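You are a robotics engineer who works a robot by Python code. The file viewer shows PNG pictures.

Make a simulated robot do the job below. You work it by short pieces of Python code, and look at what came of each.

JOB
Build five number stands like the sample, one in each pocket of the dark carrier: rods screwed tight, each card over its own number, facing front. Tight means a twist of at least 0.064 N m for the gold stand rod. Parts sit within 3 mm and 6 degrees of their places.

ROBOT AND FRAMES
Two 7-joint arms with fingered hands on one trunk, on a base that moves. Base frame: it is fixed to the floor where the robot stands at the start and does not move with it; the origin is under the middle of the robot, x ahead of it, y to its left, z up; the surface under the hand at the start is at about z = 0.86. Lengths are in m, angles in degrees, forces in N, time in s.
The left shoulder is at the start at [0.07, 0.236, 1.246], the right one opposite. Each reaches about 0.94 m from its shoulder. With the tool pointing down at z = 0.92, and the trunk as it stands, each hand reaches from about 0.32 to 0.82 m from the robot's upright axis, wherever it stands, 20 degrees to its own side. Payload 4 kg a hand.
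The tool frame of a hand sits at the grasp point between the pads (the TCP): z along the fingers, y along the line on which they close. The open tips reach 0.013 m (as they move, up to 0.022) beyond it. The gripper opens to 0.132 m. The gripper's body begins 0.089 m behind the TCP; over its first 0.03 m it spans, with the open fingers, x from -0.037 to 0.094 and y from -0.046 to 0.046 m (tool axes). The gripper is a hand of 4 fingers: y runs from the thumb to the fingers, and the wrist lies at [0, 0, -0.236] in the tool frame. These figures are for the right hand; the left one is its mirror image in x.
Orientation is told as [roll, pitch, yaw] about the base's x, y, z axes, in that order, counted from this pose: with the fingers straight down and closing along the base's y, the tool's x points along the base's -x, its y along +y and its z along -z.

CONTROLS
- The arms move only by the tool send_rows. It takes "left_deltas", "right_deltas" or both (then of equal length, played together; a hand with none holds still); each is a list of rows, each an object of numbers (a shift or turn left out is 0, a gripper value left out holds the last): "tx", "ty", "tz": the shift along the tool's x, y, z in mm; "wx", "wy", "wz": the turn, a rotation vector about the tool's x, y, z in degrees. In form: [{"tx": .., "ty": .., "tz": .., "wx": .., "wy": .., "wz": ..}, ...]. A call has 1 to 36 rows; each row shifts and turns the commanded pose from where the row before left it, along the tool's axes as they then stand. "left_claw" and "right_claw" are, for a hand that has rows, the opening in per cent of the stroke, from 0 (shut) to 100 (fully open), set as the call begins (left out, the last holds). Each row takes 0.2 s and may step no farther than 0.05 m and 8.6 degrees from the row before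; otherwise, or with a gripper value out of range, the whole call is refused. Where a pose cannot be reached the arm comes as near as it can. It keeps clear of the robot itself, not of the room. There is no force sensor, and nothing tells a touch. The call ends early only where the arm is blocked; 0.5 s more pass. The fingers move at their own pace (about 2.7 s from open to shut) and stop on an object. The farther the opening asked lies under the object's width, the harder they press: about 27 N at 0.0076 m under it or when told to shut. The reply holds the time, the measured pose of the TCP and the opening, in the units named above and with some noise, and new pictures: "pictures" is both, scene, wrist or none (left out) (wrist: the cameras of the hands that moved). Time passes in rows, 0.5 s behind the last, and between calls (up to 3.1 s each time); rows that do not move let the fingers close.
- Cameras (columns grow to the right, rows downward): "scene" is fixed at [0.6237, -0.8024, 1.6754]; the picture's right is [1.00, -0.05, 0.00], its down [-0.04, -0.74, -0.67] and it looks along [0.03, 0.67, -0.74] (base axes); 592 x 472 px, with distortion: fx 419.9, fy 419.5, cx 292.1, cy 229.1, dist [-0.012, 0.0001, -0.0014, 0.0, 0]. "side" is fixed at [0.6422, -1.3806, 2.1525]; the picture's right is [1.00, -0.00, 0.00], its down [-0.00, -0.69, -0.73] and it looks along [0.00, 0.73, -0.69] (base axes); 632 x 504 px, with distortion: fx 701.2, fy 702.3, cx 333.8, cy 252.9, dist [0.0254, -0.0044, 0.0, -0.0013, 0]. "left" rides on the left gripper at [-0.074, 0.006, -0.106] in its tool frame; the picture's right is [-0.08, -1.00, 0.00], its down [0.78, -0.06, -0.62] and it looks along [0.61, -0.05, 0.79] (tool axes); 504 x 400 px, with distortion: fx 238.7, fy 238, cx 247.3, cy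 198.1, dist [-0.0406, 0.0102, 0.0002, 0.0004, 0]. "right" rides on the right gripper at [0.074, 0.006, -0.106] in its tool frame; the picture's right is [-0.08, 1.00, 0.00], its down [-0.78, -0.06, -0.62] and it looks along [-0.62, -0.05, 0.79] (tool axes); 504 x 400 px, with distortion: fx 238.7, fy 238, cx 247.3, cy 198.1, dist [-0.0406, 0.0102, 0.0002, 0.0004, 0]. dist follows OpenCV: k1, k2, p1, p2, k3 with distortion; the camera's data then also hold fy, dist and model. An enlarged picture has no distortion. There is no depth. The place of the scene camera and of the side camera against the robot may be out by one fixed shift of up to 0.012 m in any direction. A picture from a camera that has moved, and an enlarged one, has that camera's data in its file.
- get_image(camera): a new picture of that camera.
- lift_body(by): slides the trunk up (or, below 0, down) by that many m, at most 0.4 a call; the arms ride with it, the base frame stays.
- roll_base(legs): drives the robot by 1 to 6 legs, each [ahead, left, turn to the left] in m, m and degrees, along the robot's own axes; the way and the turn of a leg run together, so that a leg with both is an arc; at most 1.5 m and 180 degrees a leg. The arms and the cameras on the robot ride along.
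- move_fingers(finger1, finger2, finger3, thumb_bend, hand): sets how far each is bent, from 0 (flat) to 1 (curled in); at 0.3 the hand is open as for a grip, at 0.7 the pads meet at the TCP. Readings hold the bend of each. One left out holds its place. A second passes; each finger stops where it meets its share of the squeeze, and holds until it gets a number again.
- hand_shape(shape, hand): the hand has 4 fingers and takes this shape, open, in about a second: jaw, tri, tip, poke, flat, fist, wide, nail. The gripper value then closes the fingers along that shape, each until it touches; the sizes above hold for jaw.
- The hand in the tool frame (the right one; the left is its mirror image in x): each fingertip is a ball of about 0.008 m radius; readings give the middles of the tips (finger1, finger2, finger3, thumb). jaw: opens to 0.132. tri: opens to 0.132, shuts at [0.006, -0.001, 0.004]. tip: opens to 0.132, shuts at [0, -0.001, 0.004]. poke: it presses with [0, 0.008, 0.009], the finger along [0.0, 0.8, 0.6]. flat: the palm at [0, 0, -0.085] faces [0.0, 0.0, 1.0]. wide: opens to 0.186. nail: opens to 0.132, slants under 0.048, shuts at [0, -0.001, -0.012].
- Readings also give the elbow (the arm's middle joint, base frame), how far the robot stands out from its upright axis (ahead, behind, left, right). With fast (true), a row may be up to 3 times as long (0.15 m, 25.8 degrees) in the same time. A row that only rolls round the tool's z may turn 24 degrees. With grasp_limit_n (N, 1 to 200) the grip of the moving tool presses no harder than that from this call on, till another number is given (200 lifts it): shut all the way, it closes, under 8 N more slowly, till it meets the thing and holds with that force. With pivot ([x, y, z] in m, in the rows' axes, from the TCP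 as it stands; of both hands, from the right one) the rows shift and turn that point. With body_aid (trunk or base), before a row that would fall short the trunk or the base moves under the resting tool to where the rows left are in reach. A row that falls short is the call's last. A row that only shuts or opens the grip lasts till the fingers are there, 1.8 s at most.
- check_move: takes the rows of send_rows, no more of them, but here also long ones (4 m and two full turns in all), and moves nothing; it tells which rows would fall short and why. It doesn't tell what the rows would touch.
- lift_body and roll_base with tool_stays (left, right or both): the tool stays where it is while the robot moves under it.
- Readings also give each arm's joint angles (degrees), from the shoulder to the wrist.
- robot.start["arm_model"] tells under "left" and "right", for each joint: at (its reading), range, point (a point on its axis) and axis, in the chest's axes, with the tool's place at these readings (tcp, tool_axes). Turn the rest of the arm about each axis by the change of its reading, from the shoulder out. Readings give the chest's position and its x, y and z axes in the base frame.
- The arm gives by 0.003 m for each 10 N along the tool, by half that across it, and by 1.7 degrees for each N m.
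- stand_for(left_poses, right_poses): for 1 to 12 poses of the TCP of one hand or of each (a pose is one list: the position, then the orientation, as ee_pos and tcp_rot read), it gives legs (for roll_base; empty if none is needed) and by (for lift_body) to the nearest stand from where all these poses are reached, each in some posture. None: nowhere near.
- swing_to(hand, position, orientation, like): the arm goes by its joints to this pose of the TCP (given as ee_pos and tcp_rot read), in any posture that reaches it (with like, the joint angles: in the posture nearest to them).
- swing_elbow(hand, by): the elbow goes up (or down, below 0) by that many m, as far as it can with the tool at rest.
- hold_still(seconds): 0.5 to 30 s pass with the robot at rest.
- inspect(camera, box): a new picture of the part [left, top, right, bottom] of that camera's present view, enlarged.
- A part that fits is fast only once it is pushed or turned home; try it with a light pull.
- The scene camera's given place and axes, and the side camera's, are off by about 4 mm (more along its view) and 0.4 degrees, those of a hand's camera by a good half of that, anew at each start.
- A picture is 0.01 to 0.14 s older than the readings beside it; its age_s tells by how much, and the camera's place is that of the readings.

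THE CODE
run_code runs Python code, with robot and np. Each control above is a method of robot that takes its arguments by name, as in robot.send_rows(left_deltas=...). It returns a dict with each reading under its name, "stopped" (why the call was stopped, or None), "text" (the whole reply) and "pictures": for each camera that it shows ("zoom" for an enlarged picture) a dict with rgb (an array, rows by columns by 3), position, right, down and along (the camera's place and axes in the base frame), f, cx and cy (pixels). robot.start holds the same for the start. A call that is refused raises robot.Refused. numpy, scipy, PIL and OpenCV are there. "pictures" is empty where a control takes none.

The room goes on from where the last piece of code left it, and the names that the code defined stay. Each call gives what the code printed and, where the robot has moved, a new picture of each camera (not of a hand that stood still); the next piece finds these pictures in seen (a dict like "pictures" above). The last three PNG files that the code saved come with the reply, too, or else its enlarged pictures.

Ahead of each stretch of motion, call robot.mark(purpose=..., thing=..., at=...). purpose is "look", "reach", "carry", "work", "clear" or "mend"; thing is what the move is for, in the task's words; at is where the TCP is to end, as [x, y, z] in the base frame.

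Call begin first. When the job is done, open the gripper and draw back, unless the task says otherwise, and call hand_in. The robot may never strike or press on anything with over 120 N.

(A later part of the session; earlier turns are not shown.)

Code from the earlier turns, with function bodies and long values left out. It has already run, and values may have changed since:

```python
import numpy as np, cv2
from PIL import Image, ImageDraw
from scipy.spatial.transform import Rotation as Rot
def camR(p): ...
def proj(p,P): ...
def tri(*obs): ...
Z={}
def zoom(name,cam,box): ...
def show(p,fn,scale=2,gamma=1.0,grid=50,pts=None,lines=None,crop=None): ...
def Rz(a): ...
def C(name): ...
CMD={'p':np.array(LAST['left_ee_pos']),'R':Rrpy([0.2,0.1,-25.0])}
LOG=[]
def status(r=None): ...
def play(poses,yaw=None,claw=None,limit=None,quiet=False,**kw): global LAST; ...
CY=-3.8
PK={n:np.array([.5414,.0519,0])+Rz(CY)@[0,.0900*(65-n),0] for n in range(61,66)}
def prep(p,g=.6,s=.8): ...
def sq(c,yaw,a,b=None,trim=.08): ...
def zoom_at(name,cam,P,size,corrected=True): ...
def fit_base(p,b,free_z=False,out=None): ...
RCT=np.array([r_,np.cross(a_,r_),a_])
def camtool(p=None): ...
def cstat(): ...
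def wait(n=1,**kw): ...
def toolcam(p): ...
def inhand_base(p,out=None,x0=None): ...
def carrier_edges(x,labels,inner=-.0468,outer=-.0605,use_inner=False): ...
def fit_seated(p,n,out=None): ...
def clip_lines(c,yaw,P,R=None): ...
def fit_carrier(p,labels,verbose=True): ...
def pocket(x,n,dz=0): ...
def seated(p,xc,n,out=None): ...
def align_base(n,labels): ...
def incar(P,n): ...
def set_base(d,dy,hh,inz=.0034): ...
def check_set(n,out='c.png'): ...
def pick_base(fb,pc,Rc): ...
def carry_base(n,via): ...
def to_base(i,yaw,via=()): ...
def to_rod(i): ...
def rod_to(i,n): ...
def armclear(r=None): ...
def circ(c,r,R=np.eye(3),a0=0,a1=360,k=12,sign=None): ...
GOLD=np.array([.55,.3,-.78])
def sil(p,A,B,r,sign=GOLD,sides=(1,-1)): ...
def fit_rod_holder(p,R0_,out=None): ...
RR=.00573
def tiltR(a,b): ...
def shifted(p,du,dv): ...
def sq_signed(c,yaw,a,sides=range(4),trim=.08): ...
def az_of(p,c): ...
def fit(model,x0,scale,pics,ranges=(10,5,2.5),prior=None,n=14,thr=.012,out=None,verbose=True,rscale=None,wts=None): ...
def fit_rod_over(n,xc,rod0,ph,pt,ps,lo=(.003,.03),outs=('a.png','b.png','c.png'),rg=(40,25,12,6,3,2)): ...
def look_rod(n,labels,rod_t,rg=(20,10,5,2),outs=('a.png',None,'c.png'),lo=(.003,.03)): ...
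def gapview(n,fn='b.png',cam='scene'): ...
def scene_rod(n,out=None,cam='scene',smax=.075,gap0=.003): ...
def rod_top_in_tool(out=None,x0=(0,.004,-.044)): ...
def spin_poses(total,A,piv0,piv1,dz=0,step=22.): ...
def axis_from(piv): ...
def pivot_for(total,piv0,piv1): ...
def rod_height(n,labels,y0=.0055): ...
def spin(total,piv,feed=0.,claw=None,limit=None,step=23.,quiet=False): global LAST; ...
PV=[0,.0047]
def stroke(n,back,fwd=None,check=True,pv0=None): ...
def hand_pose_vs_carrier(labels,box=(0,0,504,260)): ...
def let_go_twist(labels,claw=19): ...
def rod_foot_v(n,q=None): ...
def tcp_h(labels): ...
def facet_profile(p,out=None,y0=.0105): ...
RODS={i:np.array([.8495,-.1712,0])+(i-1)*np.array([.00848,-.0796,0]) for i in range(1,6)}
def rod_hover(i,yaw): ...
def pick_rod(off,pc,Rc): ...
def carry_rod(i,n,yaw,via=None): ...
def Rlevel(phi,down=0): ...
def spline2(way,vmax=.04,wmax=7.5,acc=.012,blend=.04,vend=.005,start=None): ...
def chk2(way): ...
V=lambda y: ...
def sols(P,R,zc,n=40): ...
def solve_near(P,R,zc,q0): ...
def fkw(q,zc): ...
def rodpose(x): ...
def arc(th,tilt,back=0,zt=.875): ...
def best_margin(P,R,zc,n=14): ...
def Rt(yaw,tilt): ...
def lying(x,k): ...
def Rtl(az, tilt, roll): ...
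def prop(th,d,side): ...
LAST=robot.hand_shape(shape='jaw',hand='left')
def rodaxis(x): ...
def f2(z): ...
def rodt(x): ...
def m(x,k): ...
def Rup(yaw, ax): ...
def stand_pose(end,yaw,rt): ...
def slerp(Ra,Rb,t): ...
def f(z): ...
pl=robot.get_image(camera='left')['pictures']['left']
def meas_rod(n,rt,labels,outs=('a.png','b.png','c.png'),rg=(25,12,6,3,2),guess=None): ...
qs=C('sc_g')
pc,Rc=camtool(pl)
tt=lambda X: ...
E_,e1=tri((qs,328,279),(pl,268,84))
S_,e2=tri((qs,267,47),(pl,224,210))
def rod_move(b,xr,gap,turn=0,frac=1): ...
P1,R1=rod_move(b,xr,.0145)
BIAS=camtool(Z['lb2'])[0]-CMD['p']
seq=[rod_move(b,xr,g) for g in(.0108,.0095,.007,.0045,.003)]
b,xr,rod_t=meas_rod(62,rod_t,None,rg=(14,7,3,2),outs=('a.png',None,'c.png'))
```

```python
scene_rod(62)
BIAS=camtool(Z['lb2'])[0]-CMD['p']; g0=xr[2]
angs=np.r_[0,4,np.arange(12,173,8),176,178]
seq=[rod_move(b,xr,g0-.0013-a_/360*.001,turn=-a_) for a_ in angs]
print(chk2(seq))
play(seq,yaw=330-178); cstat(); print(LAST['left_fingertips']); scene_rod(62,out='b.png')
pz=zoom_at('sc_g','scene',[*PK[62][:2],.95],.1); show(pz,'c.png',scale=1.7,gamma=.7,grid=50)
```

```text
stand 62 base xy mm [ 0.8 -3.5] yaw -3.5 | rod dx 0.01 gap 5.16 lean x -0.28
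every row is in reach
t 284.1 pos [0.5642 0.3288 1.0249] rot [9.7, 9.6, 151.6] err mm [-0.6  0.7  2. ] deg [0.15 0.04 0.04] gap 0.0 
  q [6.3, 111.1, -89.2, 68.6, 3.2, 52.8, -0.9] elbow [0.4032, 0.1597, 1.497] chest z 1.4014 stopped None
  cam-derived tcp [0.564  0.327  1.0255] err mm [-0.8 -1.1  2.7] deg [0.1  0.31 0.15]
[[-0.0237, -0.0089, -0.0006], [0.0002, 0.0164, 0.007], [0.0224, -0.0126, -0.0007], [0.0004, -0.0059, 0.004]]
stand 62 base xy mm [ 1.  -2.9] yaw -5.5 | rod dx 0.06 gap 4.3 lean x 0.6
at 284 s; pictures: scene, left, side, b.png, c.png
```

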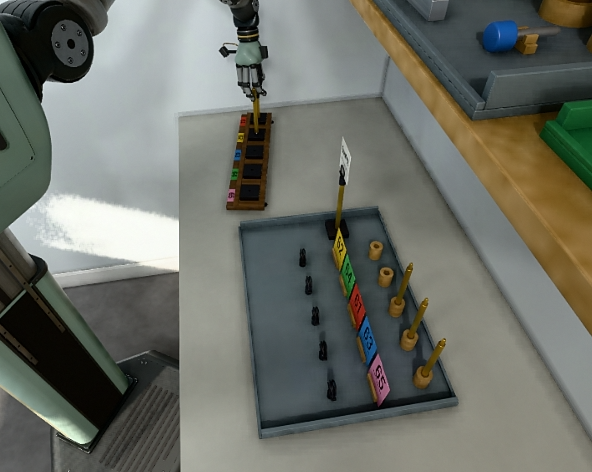

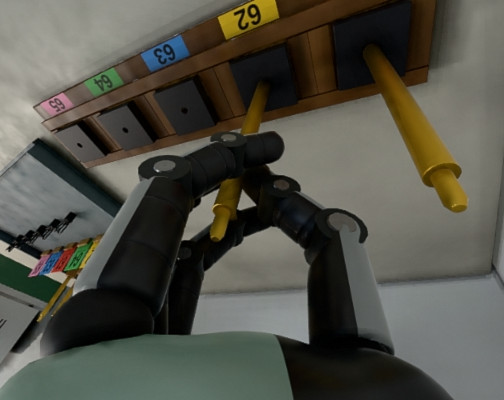

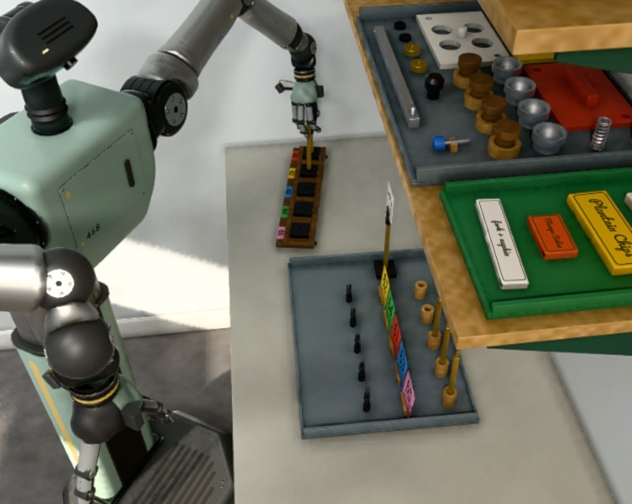

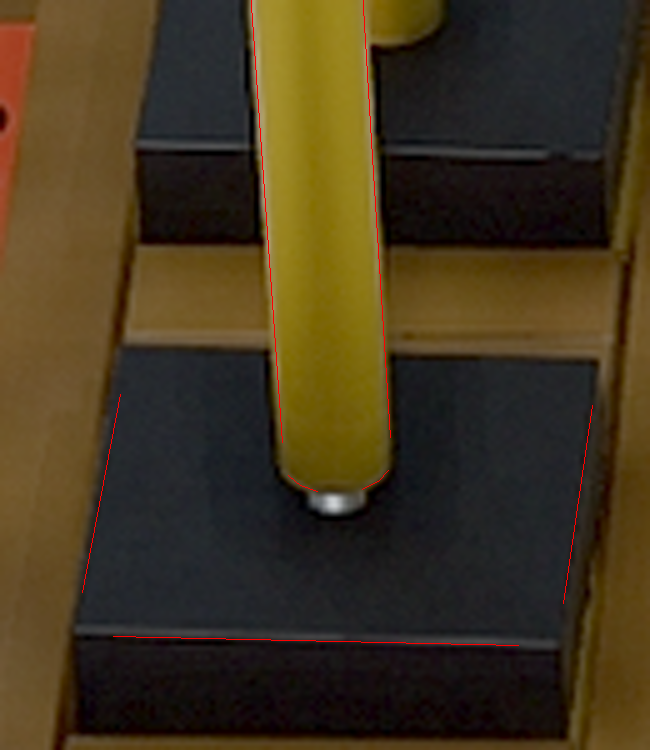

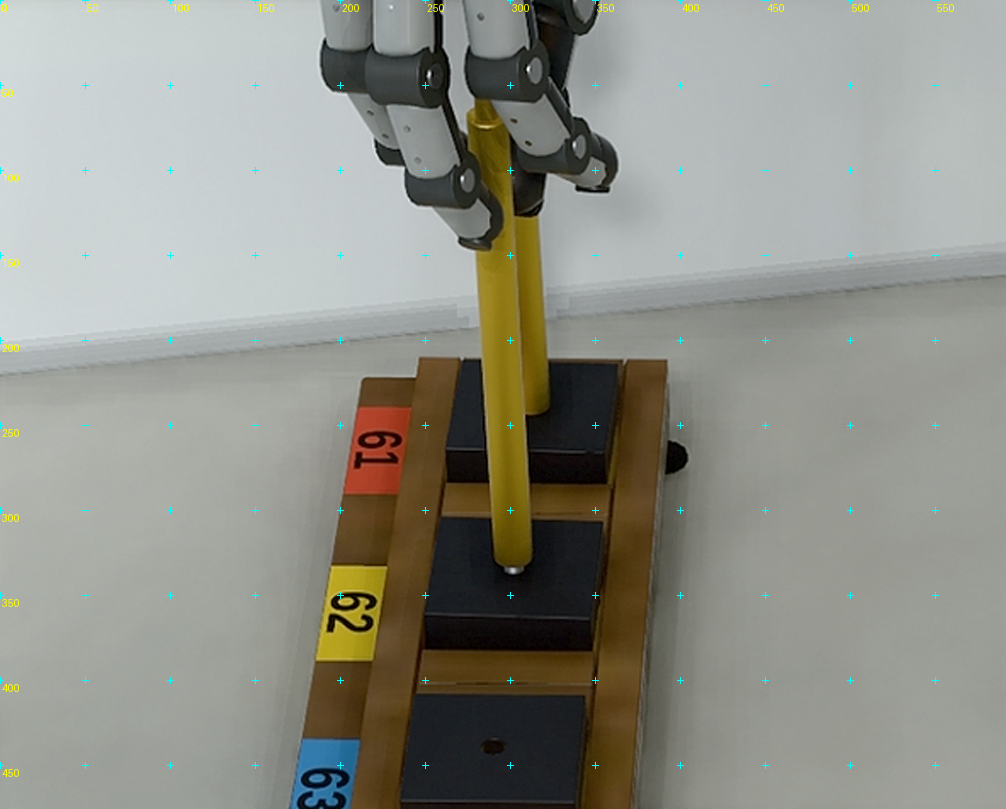

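```python
HOLE62=np.array([.5598,.3209]); bxy=np.array([-.0003,-.0008])
def grip_pose(hole,yaw,z,bxy): return np.r_[hole-bxy,z]-V(yaw)@[PV[0],PV[1],0]
robot.mark(purpose='work',thing='gold stand rod',at=[.56,.325,1.0])
wait(1,claw=21,quiet=True); print(LAST['left_fingertips'])
y1=165; poses=spline2([(grip_pose(HOLE62,y1,1.001,bxy),V(y1))],vmax=.02,wmax=7,acc=.01,vend=.008); print(len(poses))
play(poses,yaw=y1); pc,Rc=cstat(); scene_rod(62); print(LAST['left joints allow a turn about the tool\'s z of'])
ph=zoom('lb','left',[140,60,360,300]); show(ph,'a.png',scale=1.5,gamma=.7,grid=0)
```

```text
[[-0.0229, 0.0206, 0.0052], [-0.0004, 0.0241, 0.0051], [0.0232, 0.0228, 0.0053], [0.0003, -0.0237, 0.0039]]
5
t 287.5 pos [0.5617 0.3264 1.0031] rot [0.0, 0.0, 165.1] err mm [0.4 0.2 2.1] deg [0.  0.  0.1] gap 0.0273 
  q [-1.5, 114.1, -77.8, 79.7, -11.5, 34.1, 8.7] elbow [0.4205, 0.1413, 1.5169] chest z 1.4013 stopped None
  cam-derived tcp [0.5616 0.3251 1.0027] err mm [ 0.3 -1.2  1.7] deg [-0.   -0.05  0.22]
stand 62 base xy mm [ 0.8 -3.2] yaw -5.3 | rod dx -0.14 gap 4.02 lean x 0.13
[220.0, -190.0]
at 287 s; pictures: scene, left, side, a.png
```

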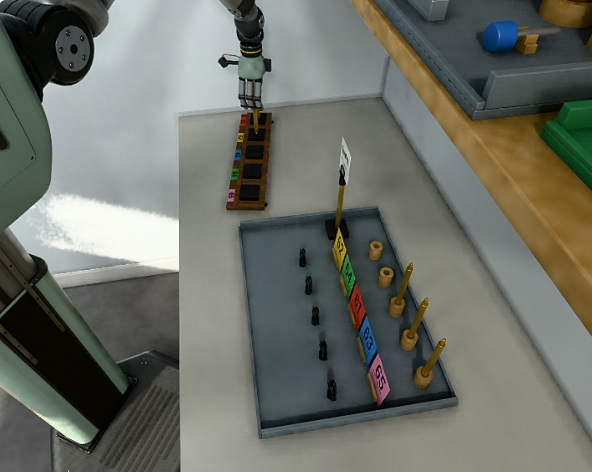

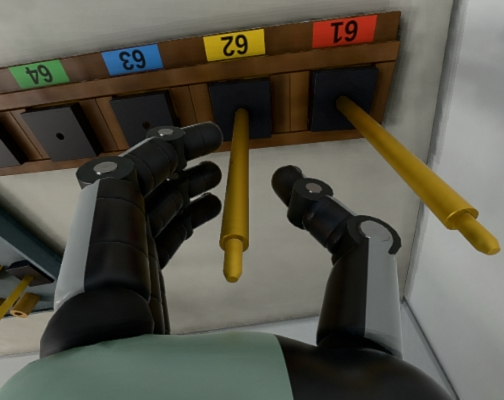

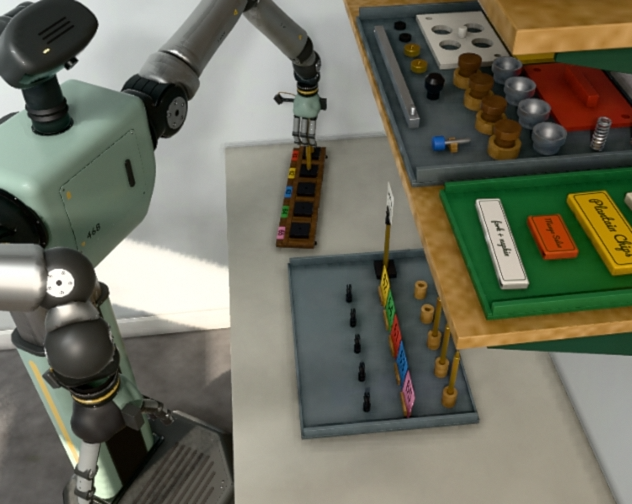

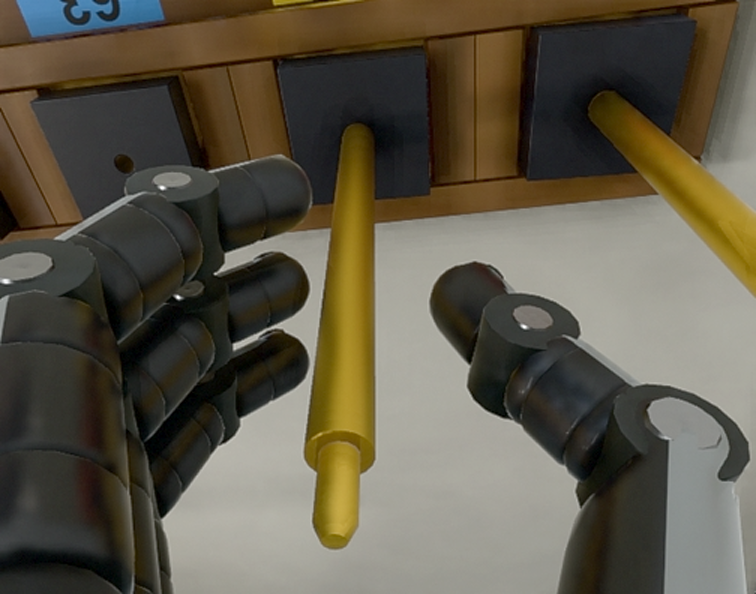

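```python
x=rod_top_in_tool(out='b.png',x0=(0,.0047,-.044)); print('rod in tool',x)
```

```text
rod in tool [-0.0012  0.0054 -0.0425  0.1549]
at 287 s; pictures: b.png
```

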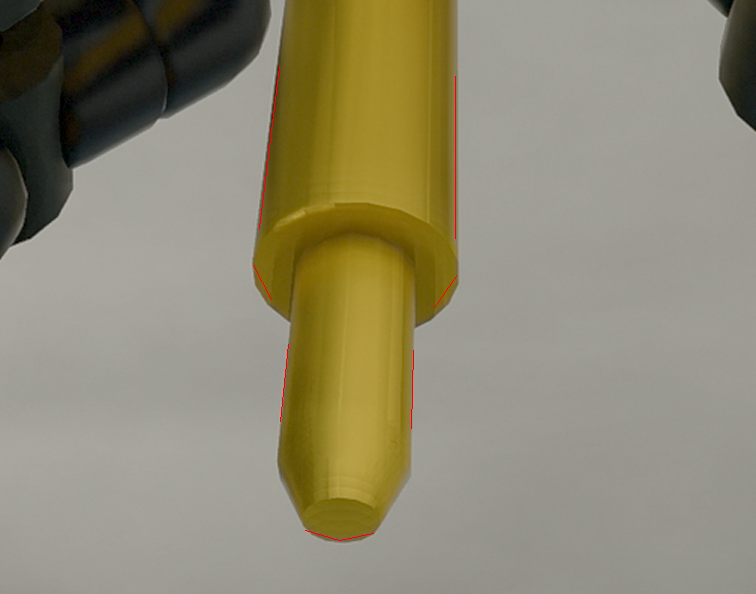

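```python
print('foot',rod_foot_v(62))
spin(-155,pivot_for(-155,[-.0006,.0052],PV),feed=0.)
spin(330,PV,feed=.0014,claw=2); scene_rod(62); print('foot',rod_foot_v(62)); status()
stroke(62,330); print('foot',rod_foot_v(62)); status()
print(rod_top_in_tool(out='b.png',x0=(0,.0047,-.044)))
```

```text
foot 1.9187078627925196
spin -155 rows 8 dt 1.9 J7 142.4 tips [0.0224, 0.0224, -0.0237]
spin 330 rows 17 dt 5.4 J7 -135.8 tips [0.0079, 0.0172, -0.0081]
stand 62 base xy mm [ 0.6 -3.4] yaw -6.1 | rod dx -0.17 gap 3.26 lean x 0.15
foot 2.472037184442476
t 294.8 pos [0.5574 0.318  1.0012] rot [0.1, -0.1, -10.2] err mm [-1.2  1.3  1.6] deg [ 0.08 -0.12 -0.2 ] gap 0.0032 
  q [-47.3, 120.4, -71.2, 80.3, 35.1, 27.9, -135.8] elbow [0.5092, 0.0855, 1.4958] chest z 1.4013 stopped None
spin -330 rows 17 dt 4.9 J7 142.7 tips [0.0196, 0.0212, -0.0225]
spin 330 rows 17 dt 4.9 J7 -135.8 tips [0.0061, 0.0172, -0.009]
stand 62 base xy mm [ 0.6 -3.4] yaw -6.1 | rod dx -0.34 gap 2.35 lean x 0.33
foot 3.0971527403242654
t 304.6 pos [0.5594 0.3165 0.9997] rot [0.1, 0.0, -10.1] err mm [ 0.8 -0.2  1. ] deg [ 0.1  -0.02 -0.1 ] gap 0.0033 
  q [-47.4, 120.5, -71.2, 80.3, 35.2, 27.9, -135.8] elbow [0.5088, 0.0817, 1.4927] chest z 1.3996 stopped None
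[ 0.0011  0.0056 -0.0439  0.121 ]
at 305 s; pictures: scene, left, side, b.png
```

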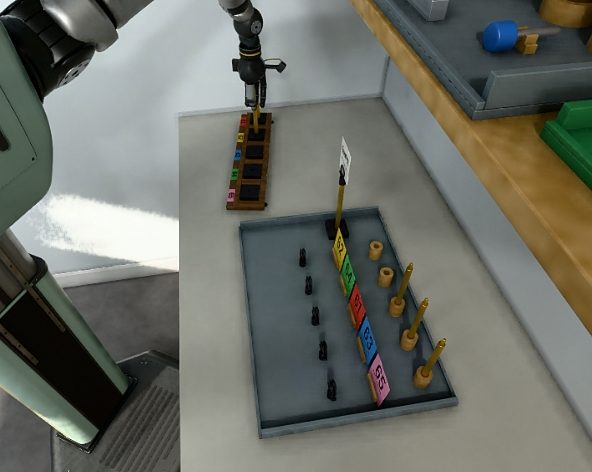

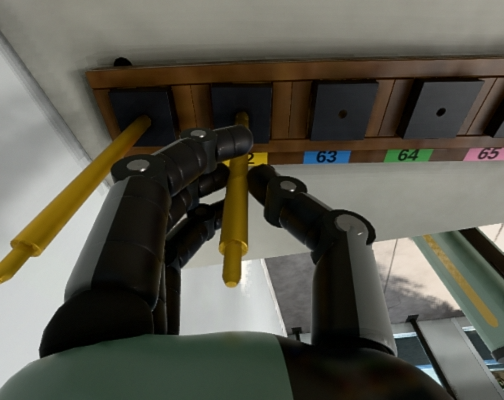

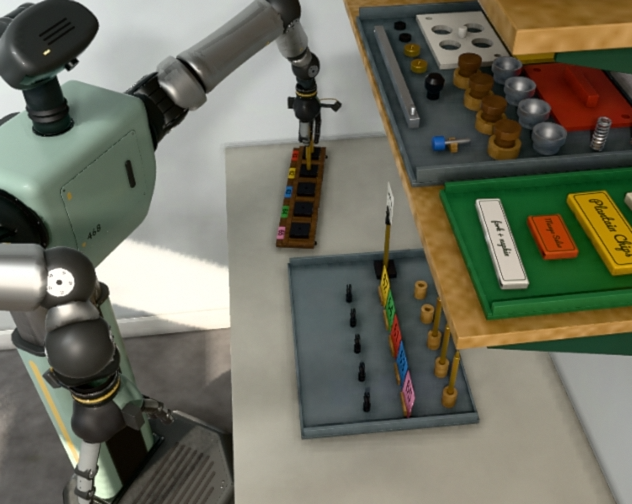

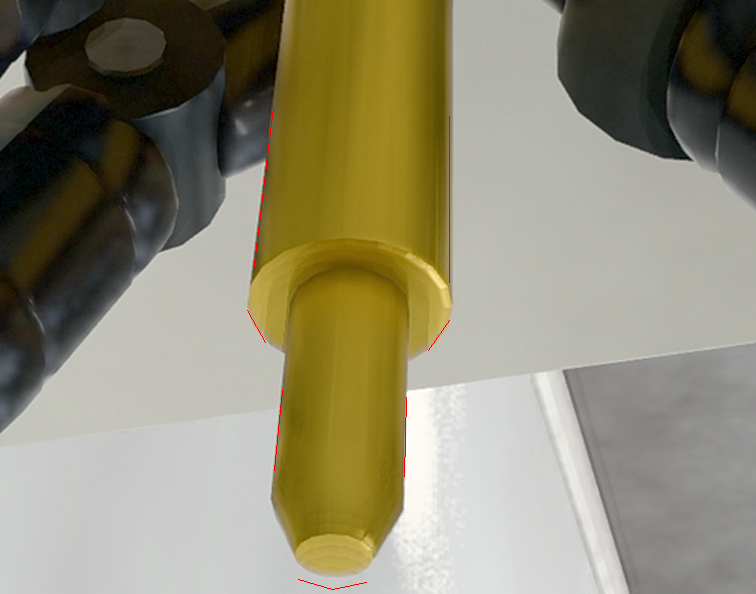

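```python
stroke(62,330); scene_rod(62,out='b.png'); print('foot',rod_foot_v(62)); status()
scene_rod(61); print('foot 61',rod_foot_v(61))
```

```text
spin -330 rows 17 dt 5.3 J7 142.9 tips [0.0201, 0.0205, -0.0211]
spin 330 rows 17 dt 4.9 J7 -135.7 tips [0.0048, 0.0168, -0.0101]
stand 62 base xy mm [ 0.6 -3.4] yaw -6.1 | rod dx -0.42 gap 1.39 lean x 0.25
stand 62 base xy mm [ 0.6 -3.4] yaw -6.0 | rod dx -0.49 gap 1.37 lean x 0.35
foot 3.811577438225616
t 314.8 pos [0.5579 0.3172 0.999 ] rot [0.3, 0.1, -10.3] err mm [-0.7  0.5  1.2] deg [ 0.31  0.05 -0.3 ] gap 0.0045 
  q [-47.9, 120.2, -70.9, 79.9, 35.3, 27.7, -135.7] elbow [0.512, 0.0833, 1.4937] chest z 1.3998 stopped None
stand 61 base xy mm [-0.7 -3.4] yaw -4.5 | rod dx 1.35 gap 1.85 lean x -0.77
foot 61 6.111745858694729
at 315 s; pictures: scene, side, b.png
```

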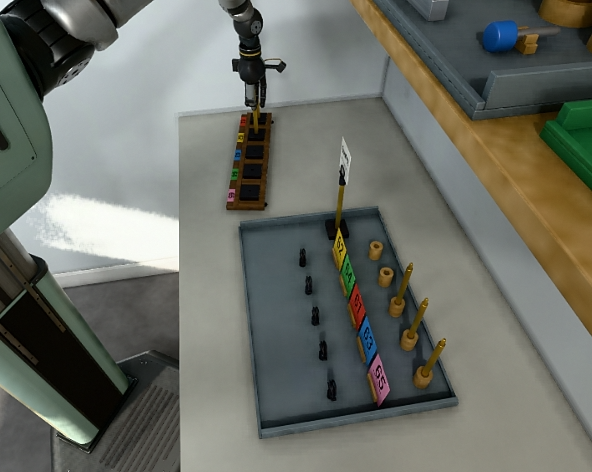

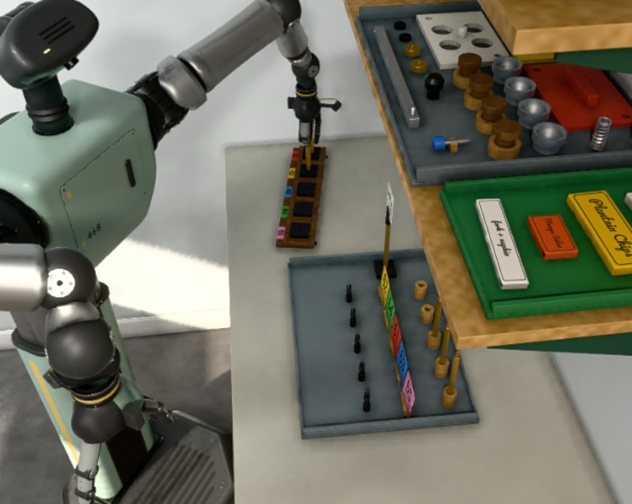

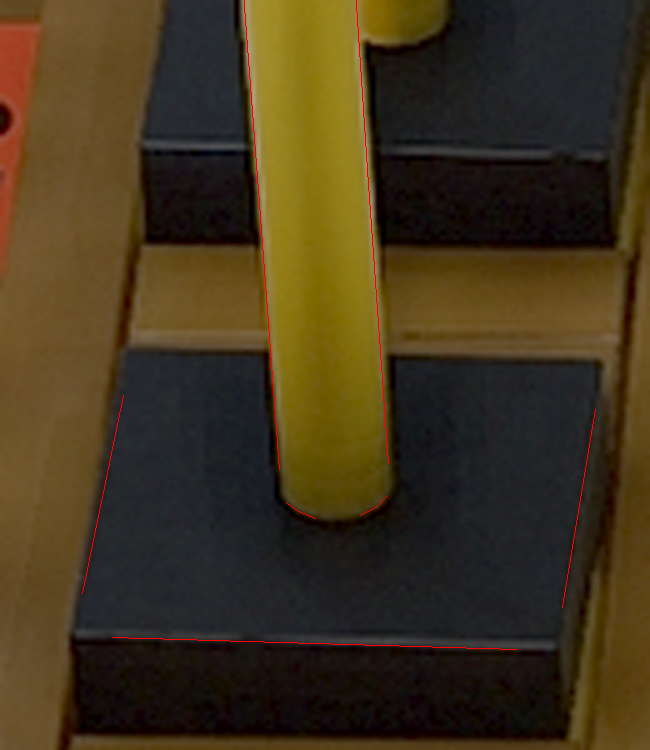

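```python
PF=np.array([0,.0066])
spin(-330,pivot_for(-330,PV,PF),feed=-.0005,claw=19)
wait(4,claw=0,limit=27,quiet=True); print(LAST['left_fingertips'])
spin(255,PF,feed=.0018,step=20); print(LAST['left_fingertips']); scene_rod(62); print('foot',rod_foot_v(62))
F0=zoom('fa','left',[190,205,274,272]); show(F0,'a.png',scale=1.5,gamma=.7,grid=0)
```

```text
Traceback (most recent call last):
  File "code139", line 2, in <module>
    spin(-330,pivot_for(-330,PV,PF),feed=-.0005,claw=19)
    ~~~~^^^^^^^^^^^^^^^^^^^^^^^^^^^^^^^^^^^^^^^^^^^^^^^^
  File "code65", line 11, in spin
    t0=LAST['clock']; LAST=robot.send_rows(**a)
                           ~~~~~~~~~~~~~~~^^^^^
Refused: row 3 steps farther than a row can; nothing moved
at 315 s; pictures: scene, side
```

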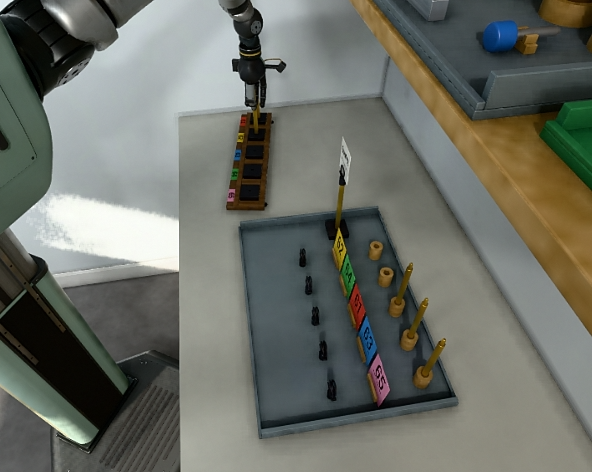

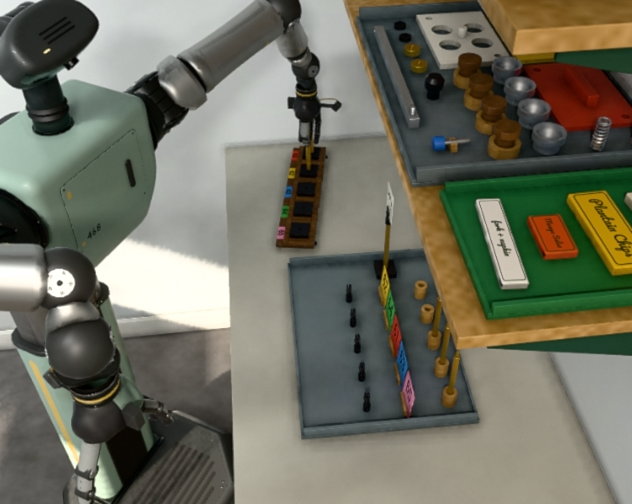

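```python
def spin(total,piv,feed=0.,claw=None,limit=None,step=23.,quiet=False,shift=(0,0),still=1):
    """total>0: clockwise seen from above; piv = fixed point (tool x,y), first shifted by shift (tool axes); a claw value is reached in still first rows"""
    global LAST
    sg=np.sign(total); rest=abs(total)-8; n=int(np.ceil((rest+step/2)/step)); w=np.ones(n); w[-1]=.5; w=w/w.sum()*rest
    rows=([dict(tz=0.0)]*still if claw is not None else [])+[dict(wz=float(sg*8),tx=float(shift[0]*1000),ty=float(shift[1]*1000),tz=float(feed*1000))]+[dict(wz=round(float(sg*a),3)) for a in w]; a=dict(left_deltas=rows)
    pv=np.array([piv[0],piv[1],0.])
    if np.linalg.norm(pv)>0: a['pivot']=[float(v) for v in pv]
    if claw is not None: a['left_claw']=float(claw)
    if limit is not None: a['grasp_limit_n']=limit
    t0=LAST['clock']; LAST=robot.send_rows(**a)
    A=CMD['p']+CMD['R']@(pv+[shift[0],shift[1],feed]); CMD['R']=CMD['R']@Rz(total); CMD['p']=A-CMD['R']@pv; CMD['yaw']-=total
    LOG.append((dict(CMD),LAST))
    if LAST['stopped']: print(LAST['text']); raise RuntimeError('stopped')
    if not quiet: print('spin',total,'rows',len(rows),'dt',round(LAST['clock']-t0,1),'J7',LAST['left_joint angles'][6],'tips',[LAST['left_fingertips'][i][1] for i in(0,1,3)])
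spin(-330,PF,feed=-.0005,claw=19,shift=np.array(PV)-PF)
spin(255,PF,feed=.0018,step=20,claw=0,limit=27,still=4); print(LAST['left_fingertips']); scene_rod(62); print('foot',rod_foot_v(62))
F0=zoom('fa','left',[190,205,274,272]); show(F0,'a.png',scale=1.5,gamma=.7,grid=0)
```

```text
Traceback (most recent call last):
  File "code140", line 15, in <module>
    spin(-330,PF,feed=-.0005,claw=19,shift=np.array(PV)-PF)
    ~~~~^^^^^^^^^^^^^^^^^^^^^^^^^^^^^^^^^^^^^^^^^^^^^^^^^^^
  File "code140", line 10, in spin
    t0=LAST['clock']; LAST=robot.send_rows(**a)
                           ~~~~~~~~~~~~~~~^^^^^
Refused: row 3 steps farther than a row can; nothing moved
at 315 s; pictures: scene, side
```

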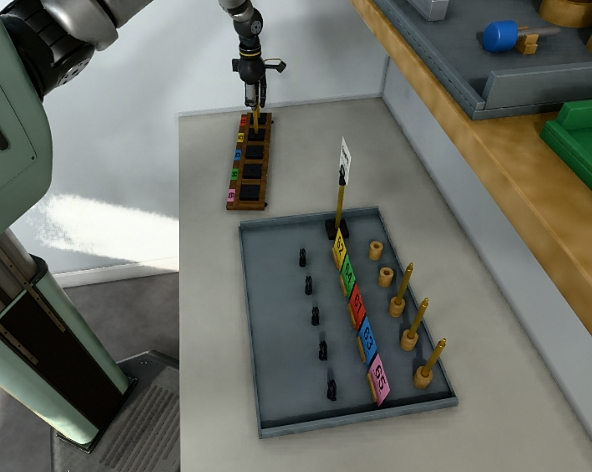

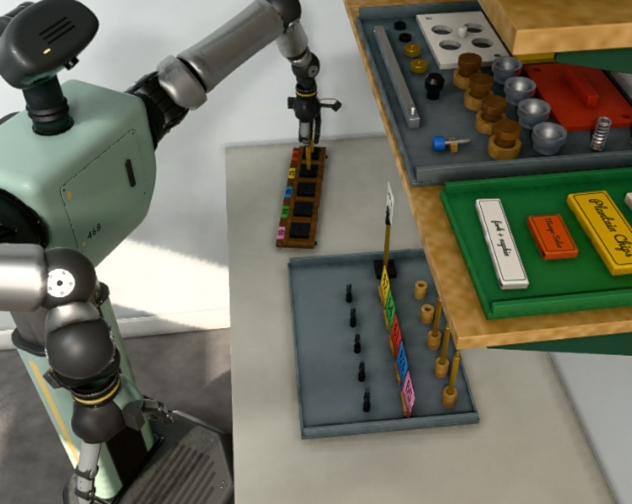

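```python
def spin(total,piv,feed=0.,claw=None,limit=None,step=23.,quiet=False,shift=(0,0),still=1):
    """total>0: clockwise seen from above; piv = fixed point (tool x,y); shift (tool axes) rides in the last row; a claw value is reached in still first rows"""
    global LAST
    pv=np.array([piv[0],piv[1],0.]); step=min(step,np.degrees(.0019/max(np.linalg.norm(pv),1e-6)))
    sg=np.sign(total); rest=abs(total)-16; n=max(1,int(np.ceil(rest/step)))
    sh=Rz(sg*8)@[shift[0],shift[1],0]
    rows=([dict(tz=0.0)]*still if claw is not None else [])+[dict(wz=float(sg*8),tz=float(feed*1000))]+[dict(wz=round(float(sg*rest/n),3))]*n+[dict(wz=float(sg*8),tx=float(sh[0]*1000),ty=float(sh[1]*1000))]; a=dict(left_deltas=rows)
    if np.linalg.norm(pv)>0: a['pivot']=[float(v) for v in pv]
    if claw is not None: a['left_claw']=float(claw)
    if limit is not None: a['grasp_limit_n']=limit
    t0=LAST['clock']; LAST=robot.send_rows(**a)
    A=CMD['p']+CMD['R']@(pv+[0,0,feed]); CMD['R']=CMD['R']@Rz(total); CMD['p']=A+CMD['R']@(np.array([shift[0],shift[1],0])-pv); CMD['yaw']-=total
    LOG.append((dict(CMD),LAST))
    if LAST['stopped']: print(LAST['text']); raise RuntimeError('stopped')
    if not quiet: print('spin',total,'rows',len(rows),'dt',round(LAST['clock']-t0,1),'J7',LAST['left_joint angles'][6],'tips',[LAST['left_fingertips'][i][1] for i in(0,1,3)])
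spin(-330,PV,feed=-.0005,claw=19,shift=np.array(PV)-PF)
spin(255,PF,feed=.0018,claw=0,limit=27,still=4); print(LAST['left_fingertips']); scene_rod(62); print('foot',rod_foot_v(62))
F0=zoom('fa','left',[190,205,274,272]); show(F0,'a.png',scale=1.5,gamma=.7,grid=0)
```

```text
spin -330 rows 17 dt 4.8 J7 143.2 tips [0.0198, 0.0207, -0.0223]
spin 255 rows 21 dt 5.9 J7 -74.0 tips [-0.0107, 0.0211, -0.0022]
[[-0.0232, -0.0107, -0.0015], [0.0001, 0.0211, 0.0055], [0.023, -0.0108, -0.0026], [0.0002, -0.0022, 0.0015]]
stand 62 base xy mm [-0.2 -2.9] yaw -4.6 | rod dx 0.63 gap 1.16 lean x -1.25
foot 3.703307944588747
at 326 s; pictures: scene, left, side, a.png
```

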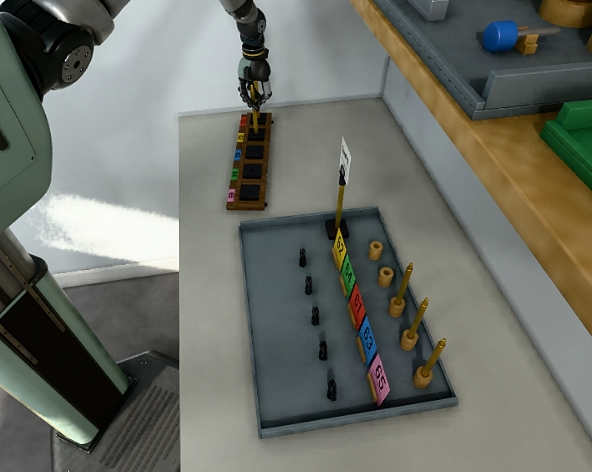

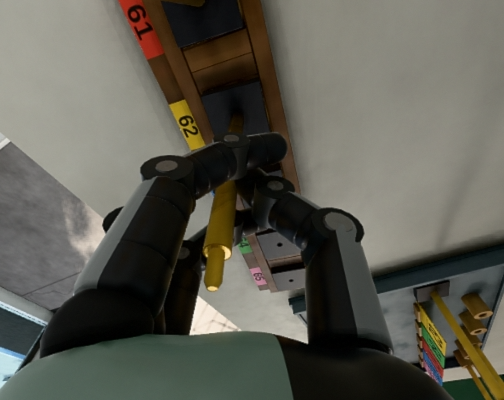

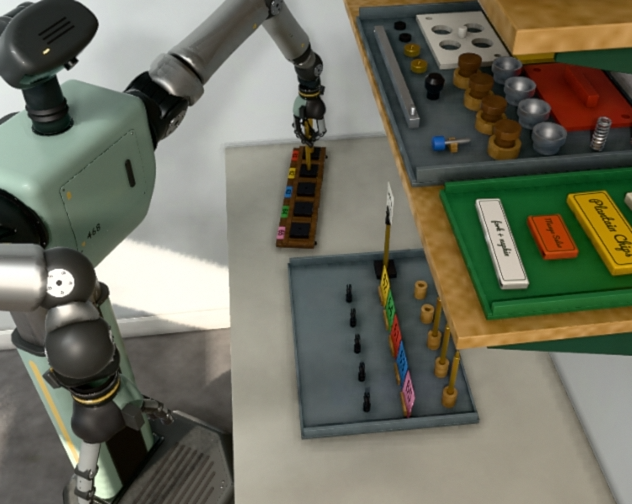

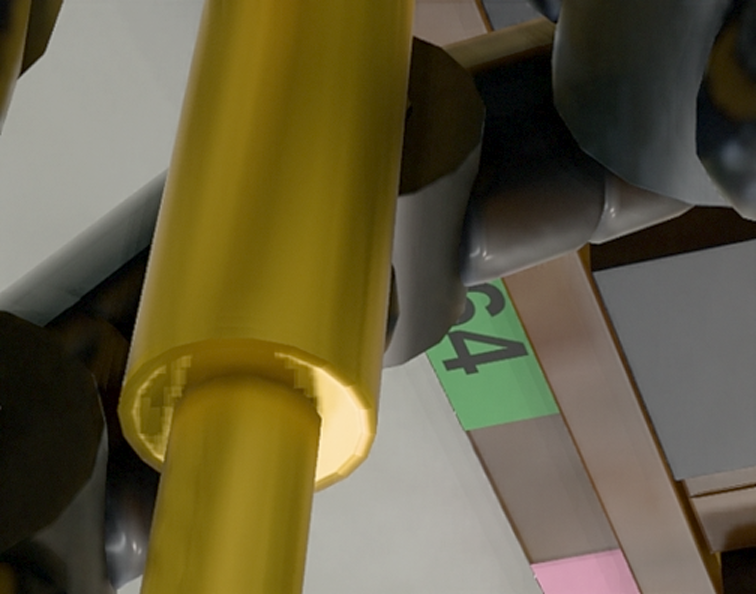

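```python
F0=zoom('fa','left',[180,220,264,287]); x0_,U0=facet_profile(F0); print('shoulder in tool',x0_)
PG=np.array([0,.0097])
play([(CMD['p']+CMD['R']@[0,-.0031,0],CMD['R'])],quiet=True); scene_rod(62)
F0=zoom('fa','left',[180,220,264,287]); x0_,U0=facet_profile(F0); print('shoulder in tool',x0_)
spin(34,PG); scene_rod(62); print(LAST['left_fingertips'])
F1=zoom('fb','left',[180,220,264,287]); x1_,U1=facet_profile(F1); print('shoulder in tool',x1_)
def pair(Fs,xs,fn):
    ims=[]
    for F,x in zip(Fs,xs):
        u,v=proj(toolcam(F),x[:3])[0].astype(int); im=F['rgb'][max(v-70,0):v+70,max(u-105,0):u+105]; ims.append(cv2.resize((255*(im/255.)**.7).astype(np.uint8),(840,560),interpolation=cv2.INTER_CUBIC))
    Image.fromarray(np.vstack(ims)).save(fn)
pair([F0,F1],[x0_,x1_],'a.png')
```

```text
shoulder in tool [ 0.0009  0.0118 -0.0459]
stand 62 base xy mm [ 0.6 -3.6] yaw -6.1 | rod dx -0.03 gap 1.47 lean x -0.17
shoulder in tool [ 0.0011  0.0111 -0.046 ]
spin 34 rows 4 dt 1.5 J7 -101.7 tips [-0.0107, 0.0211, -0.0022]
stand 62 base xy mm [ 0.5 -3.4] yaw -6.0 | rod dx 0.01 gap 1.05 lean x -0.42
[[-0.0232, -0.0107, -0.0015], [0.0001, 0.0211, 0.0055], [0.0227, -0.0117, -0.0016], [0.0002, -0.0022, 0.0015]]
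shoulder in tool [ 0.0006  0.0108 -0.046 ]
at 328 s; pictures: scene, left, side, a.png
```

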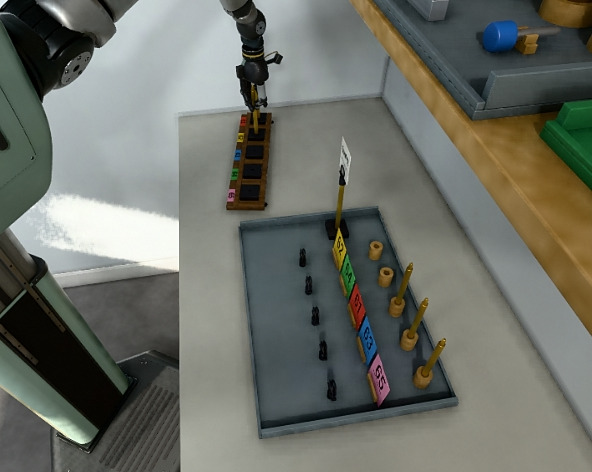

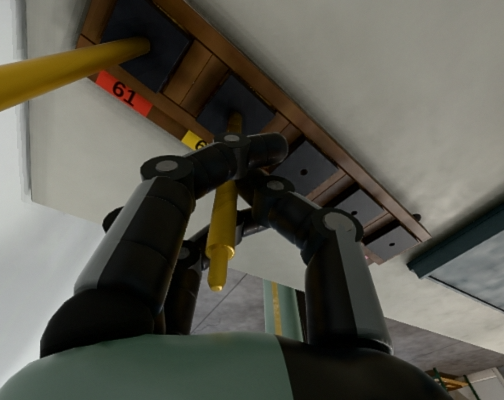

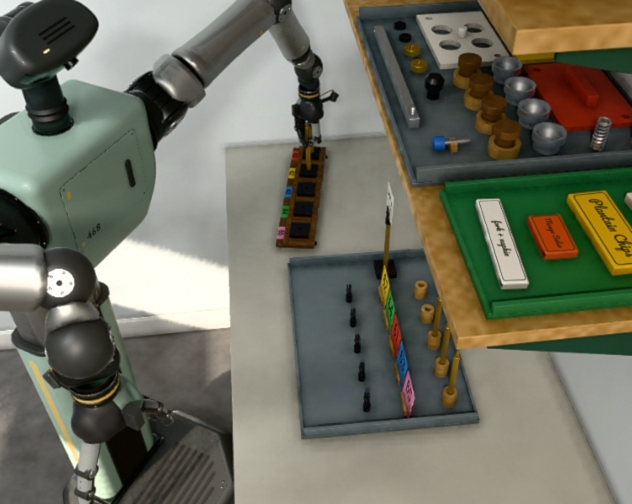

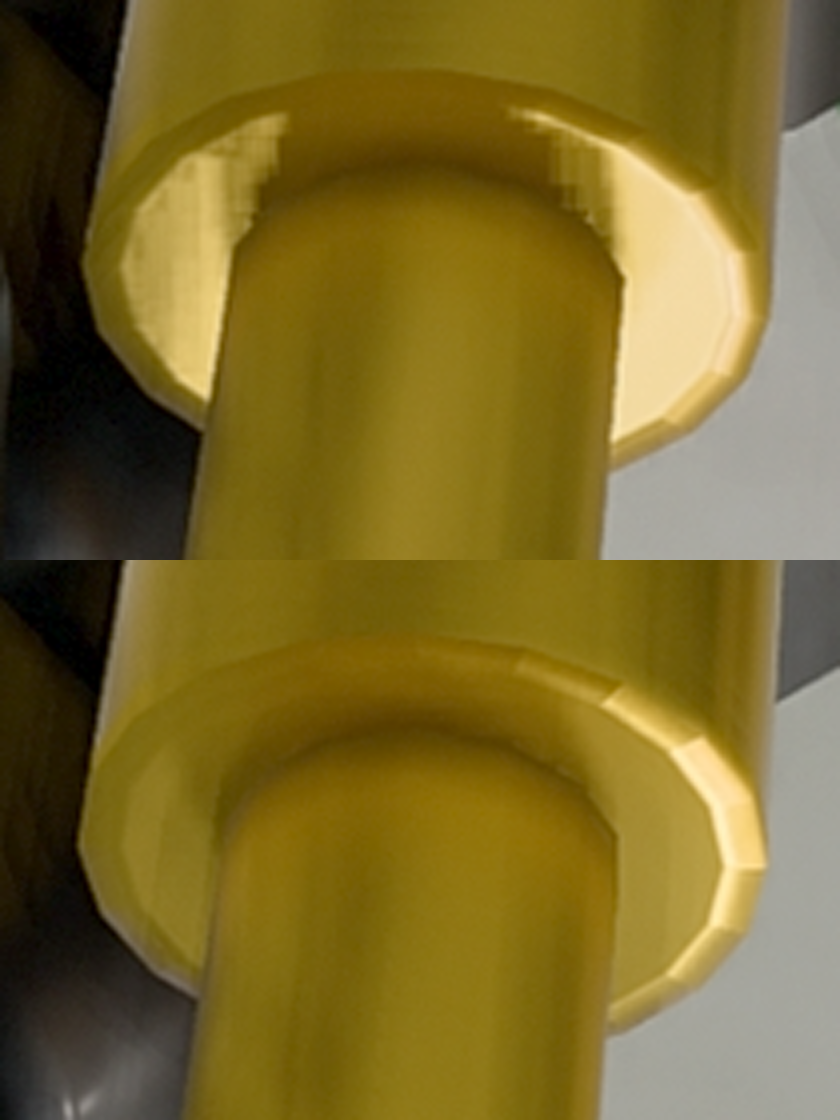

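```python
spin(28,PG+[0,.0005],feed=.0003); scene_rod(62); print(LAST['left_fingertips'])
F2=zoom('fc','left',[180,220,264,287]); x2_,U2=facet_profile(F2); print('shoulder in tool',x2_)
pair([F1,F2],[x1_,x2_],'a.png')
def unwrap(Us,fn):
    Image.fromarray(np.vstack([cv2.resize((255*np.clip(U/U.max(),0,1)**.8).astype(np.uint8)[::-1],(1440,220),interpolation=cv2.INTER_CUBIC) for U in Us])).save(fn)
unwrap([U0,U1,U2],'b.png')
```

```text
spin 28 rows 4 dt 1.2 J7 -125.6 tips [-0.0119, 0.02, -0.0013]
stand 62 base xy mm [-0.3 -2.5] yaw -4.1 | rod dx 0.19 gap 1.17 lean x -1.79
[[-0.0228, -0.0119, -0.0007], [0.0, 0.02, 0.0056], [0.0224, -0.0118, -0.0009], [0.0001, -0.0013, 0.0019]]
shoulder in tool [ 0.0009  0.0109 -0.0489]
at 329 s; pictures: scene, left, side, a.png, b.png
```

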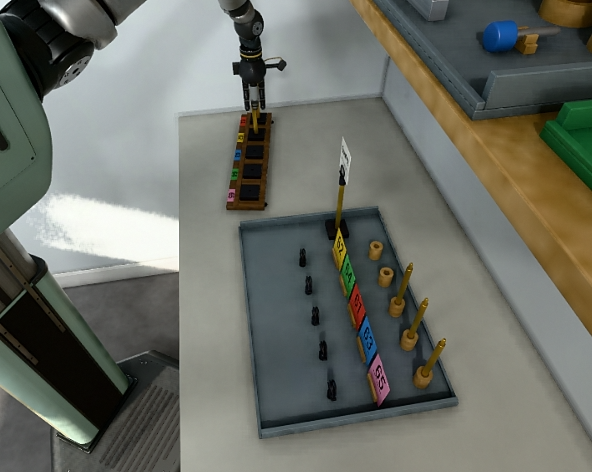

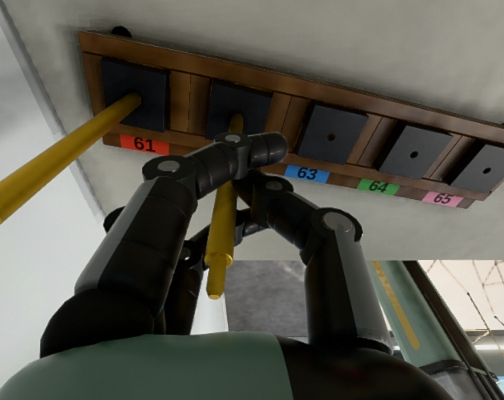

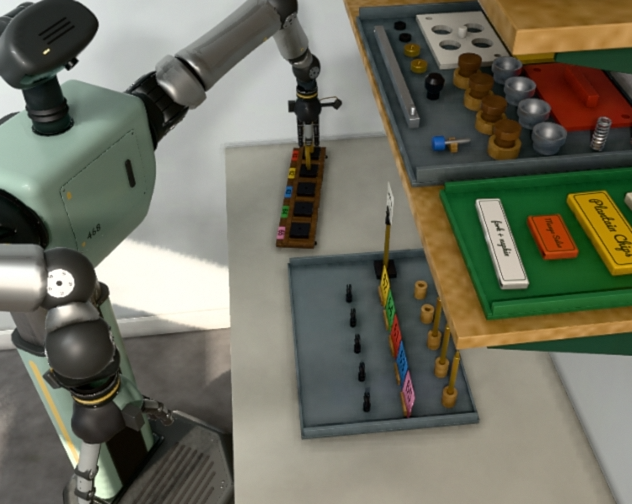

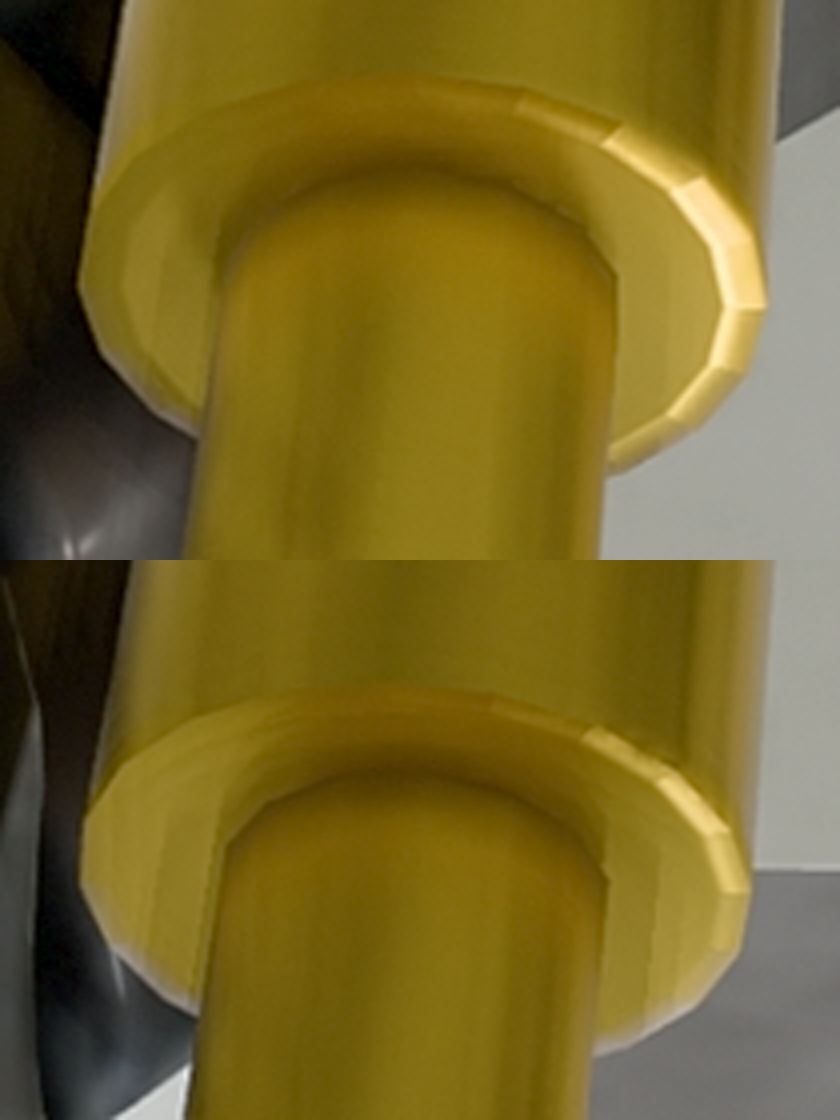

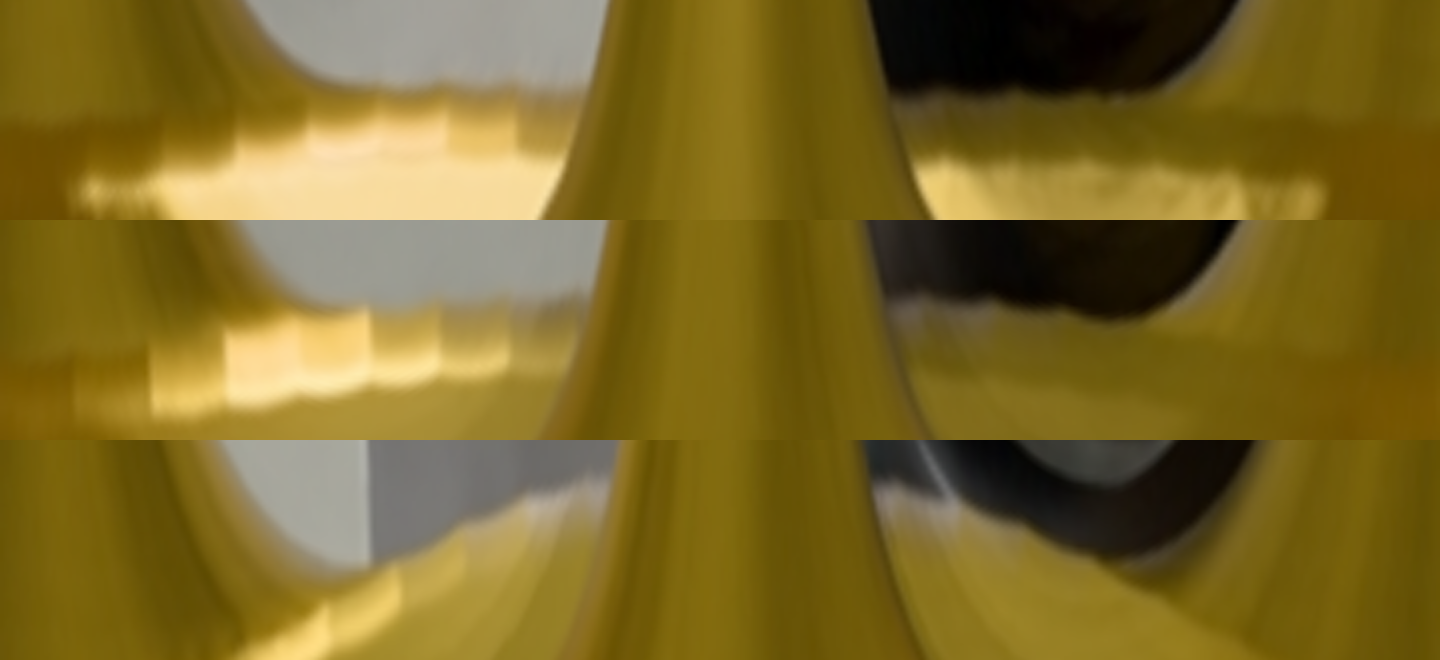

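```python
qs=zoom_at('sc_h','scene',[.875,-.41,.96],.26); qd=zoom_at('side_h','side',[.875,-.41,.96],.26)
L=[np.array([[*RODS[i][:2],.87],[*RODS[i][:2],1.0405]]) for i in(3,4,5)]
show(qs,'a.png',scale=2,gamma=.8,grid=50,lines=L); show(qd,'b.png',scale=1.7,gamma=.8,grid=50,lines=L)
```

```text
at 329 s; pictures: a.png, b.png
```

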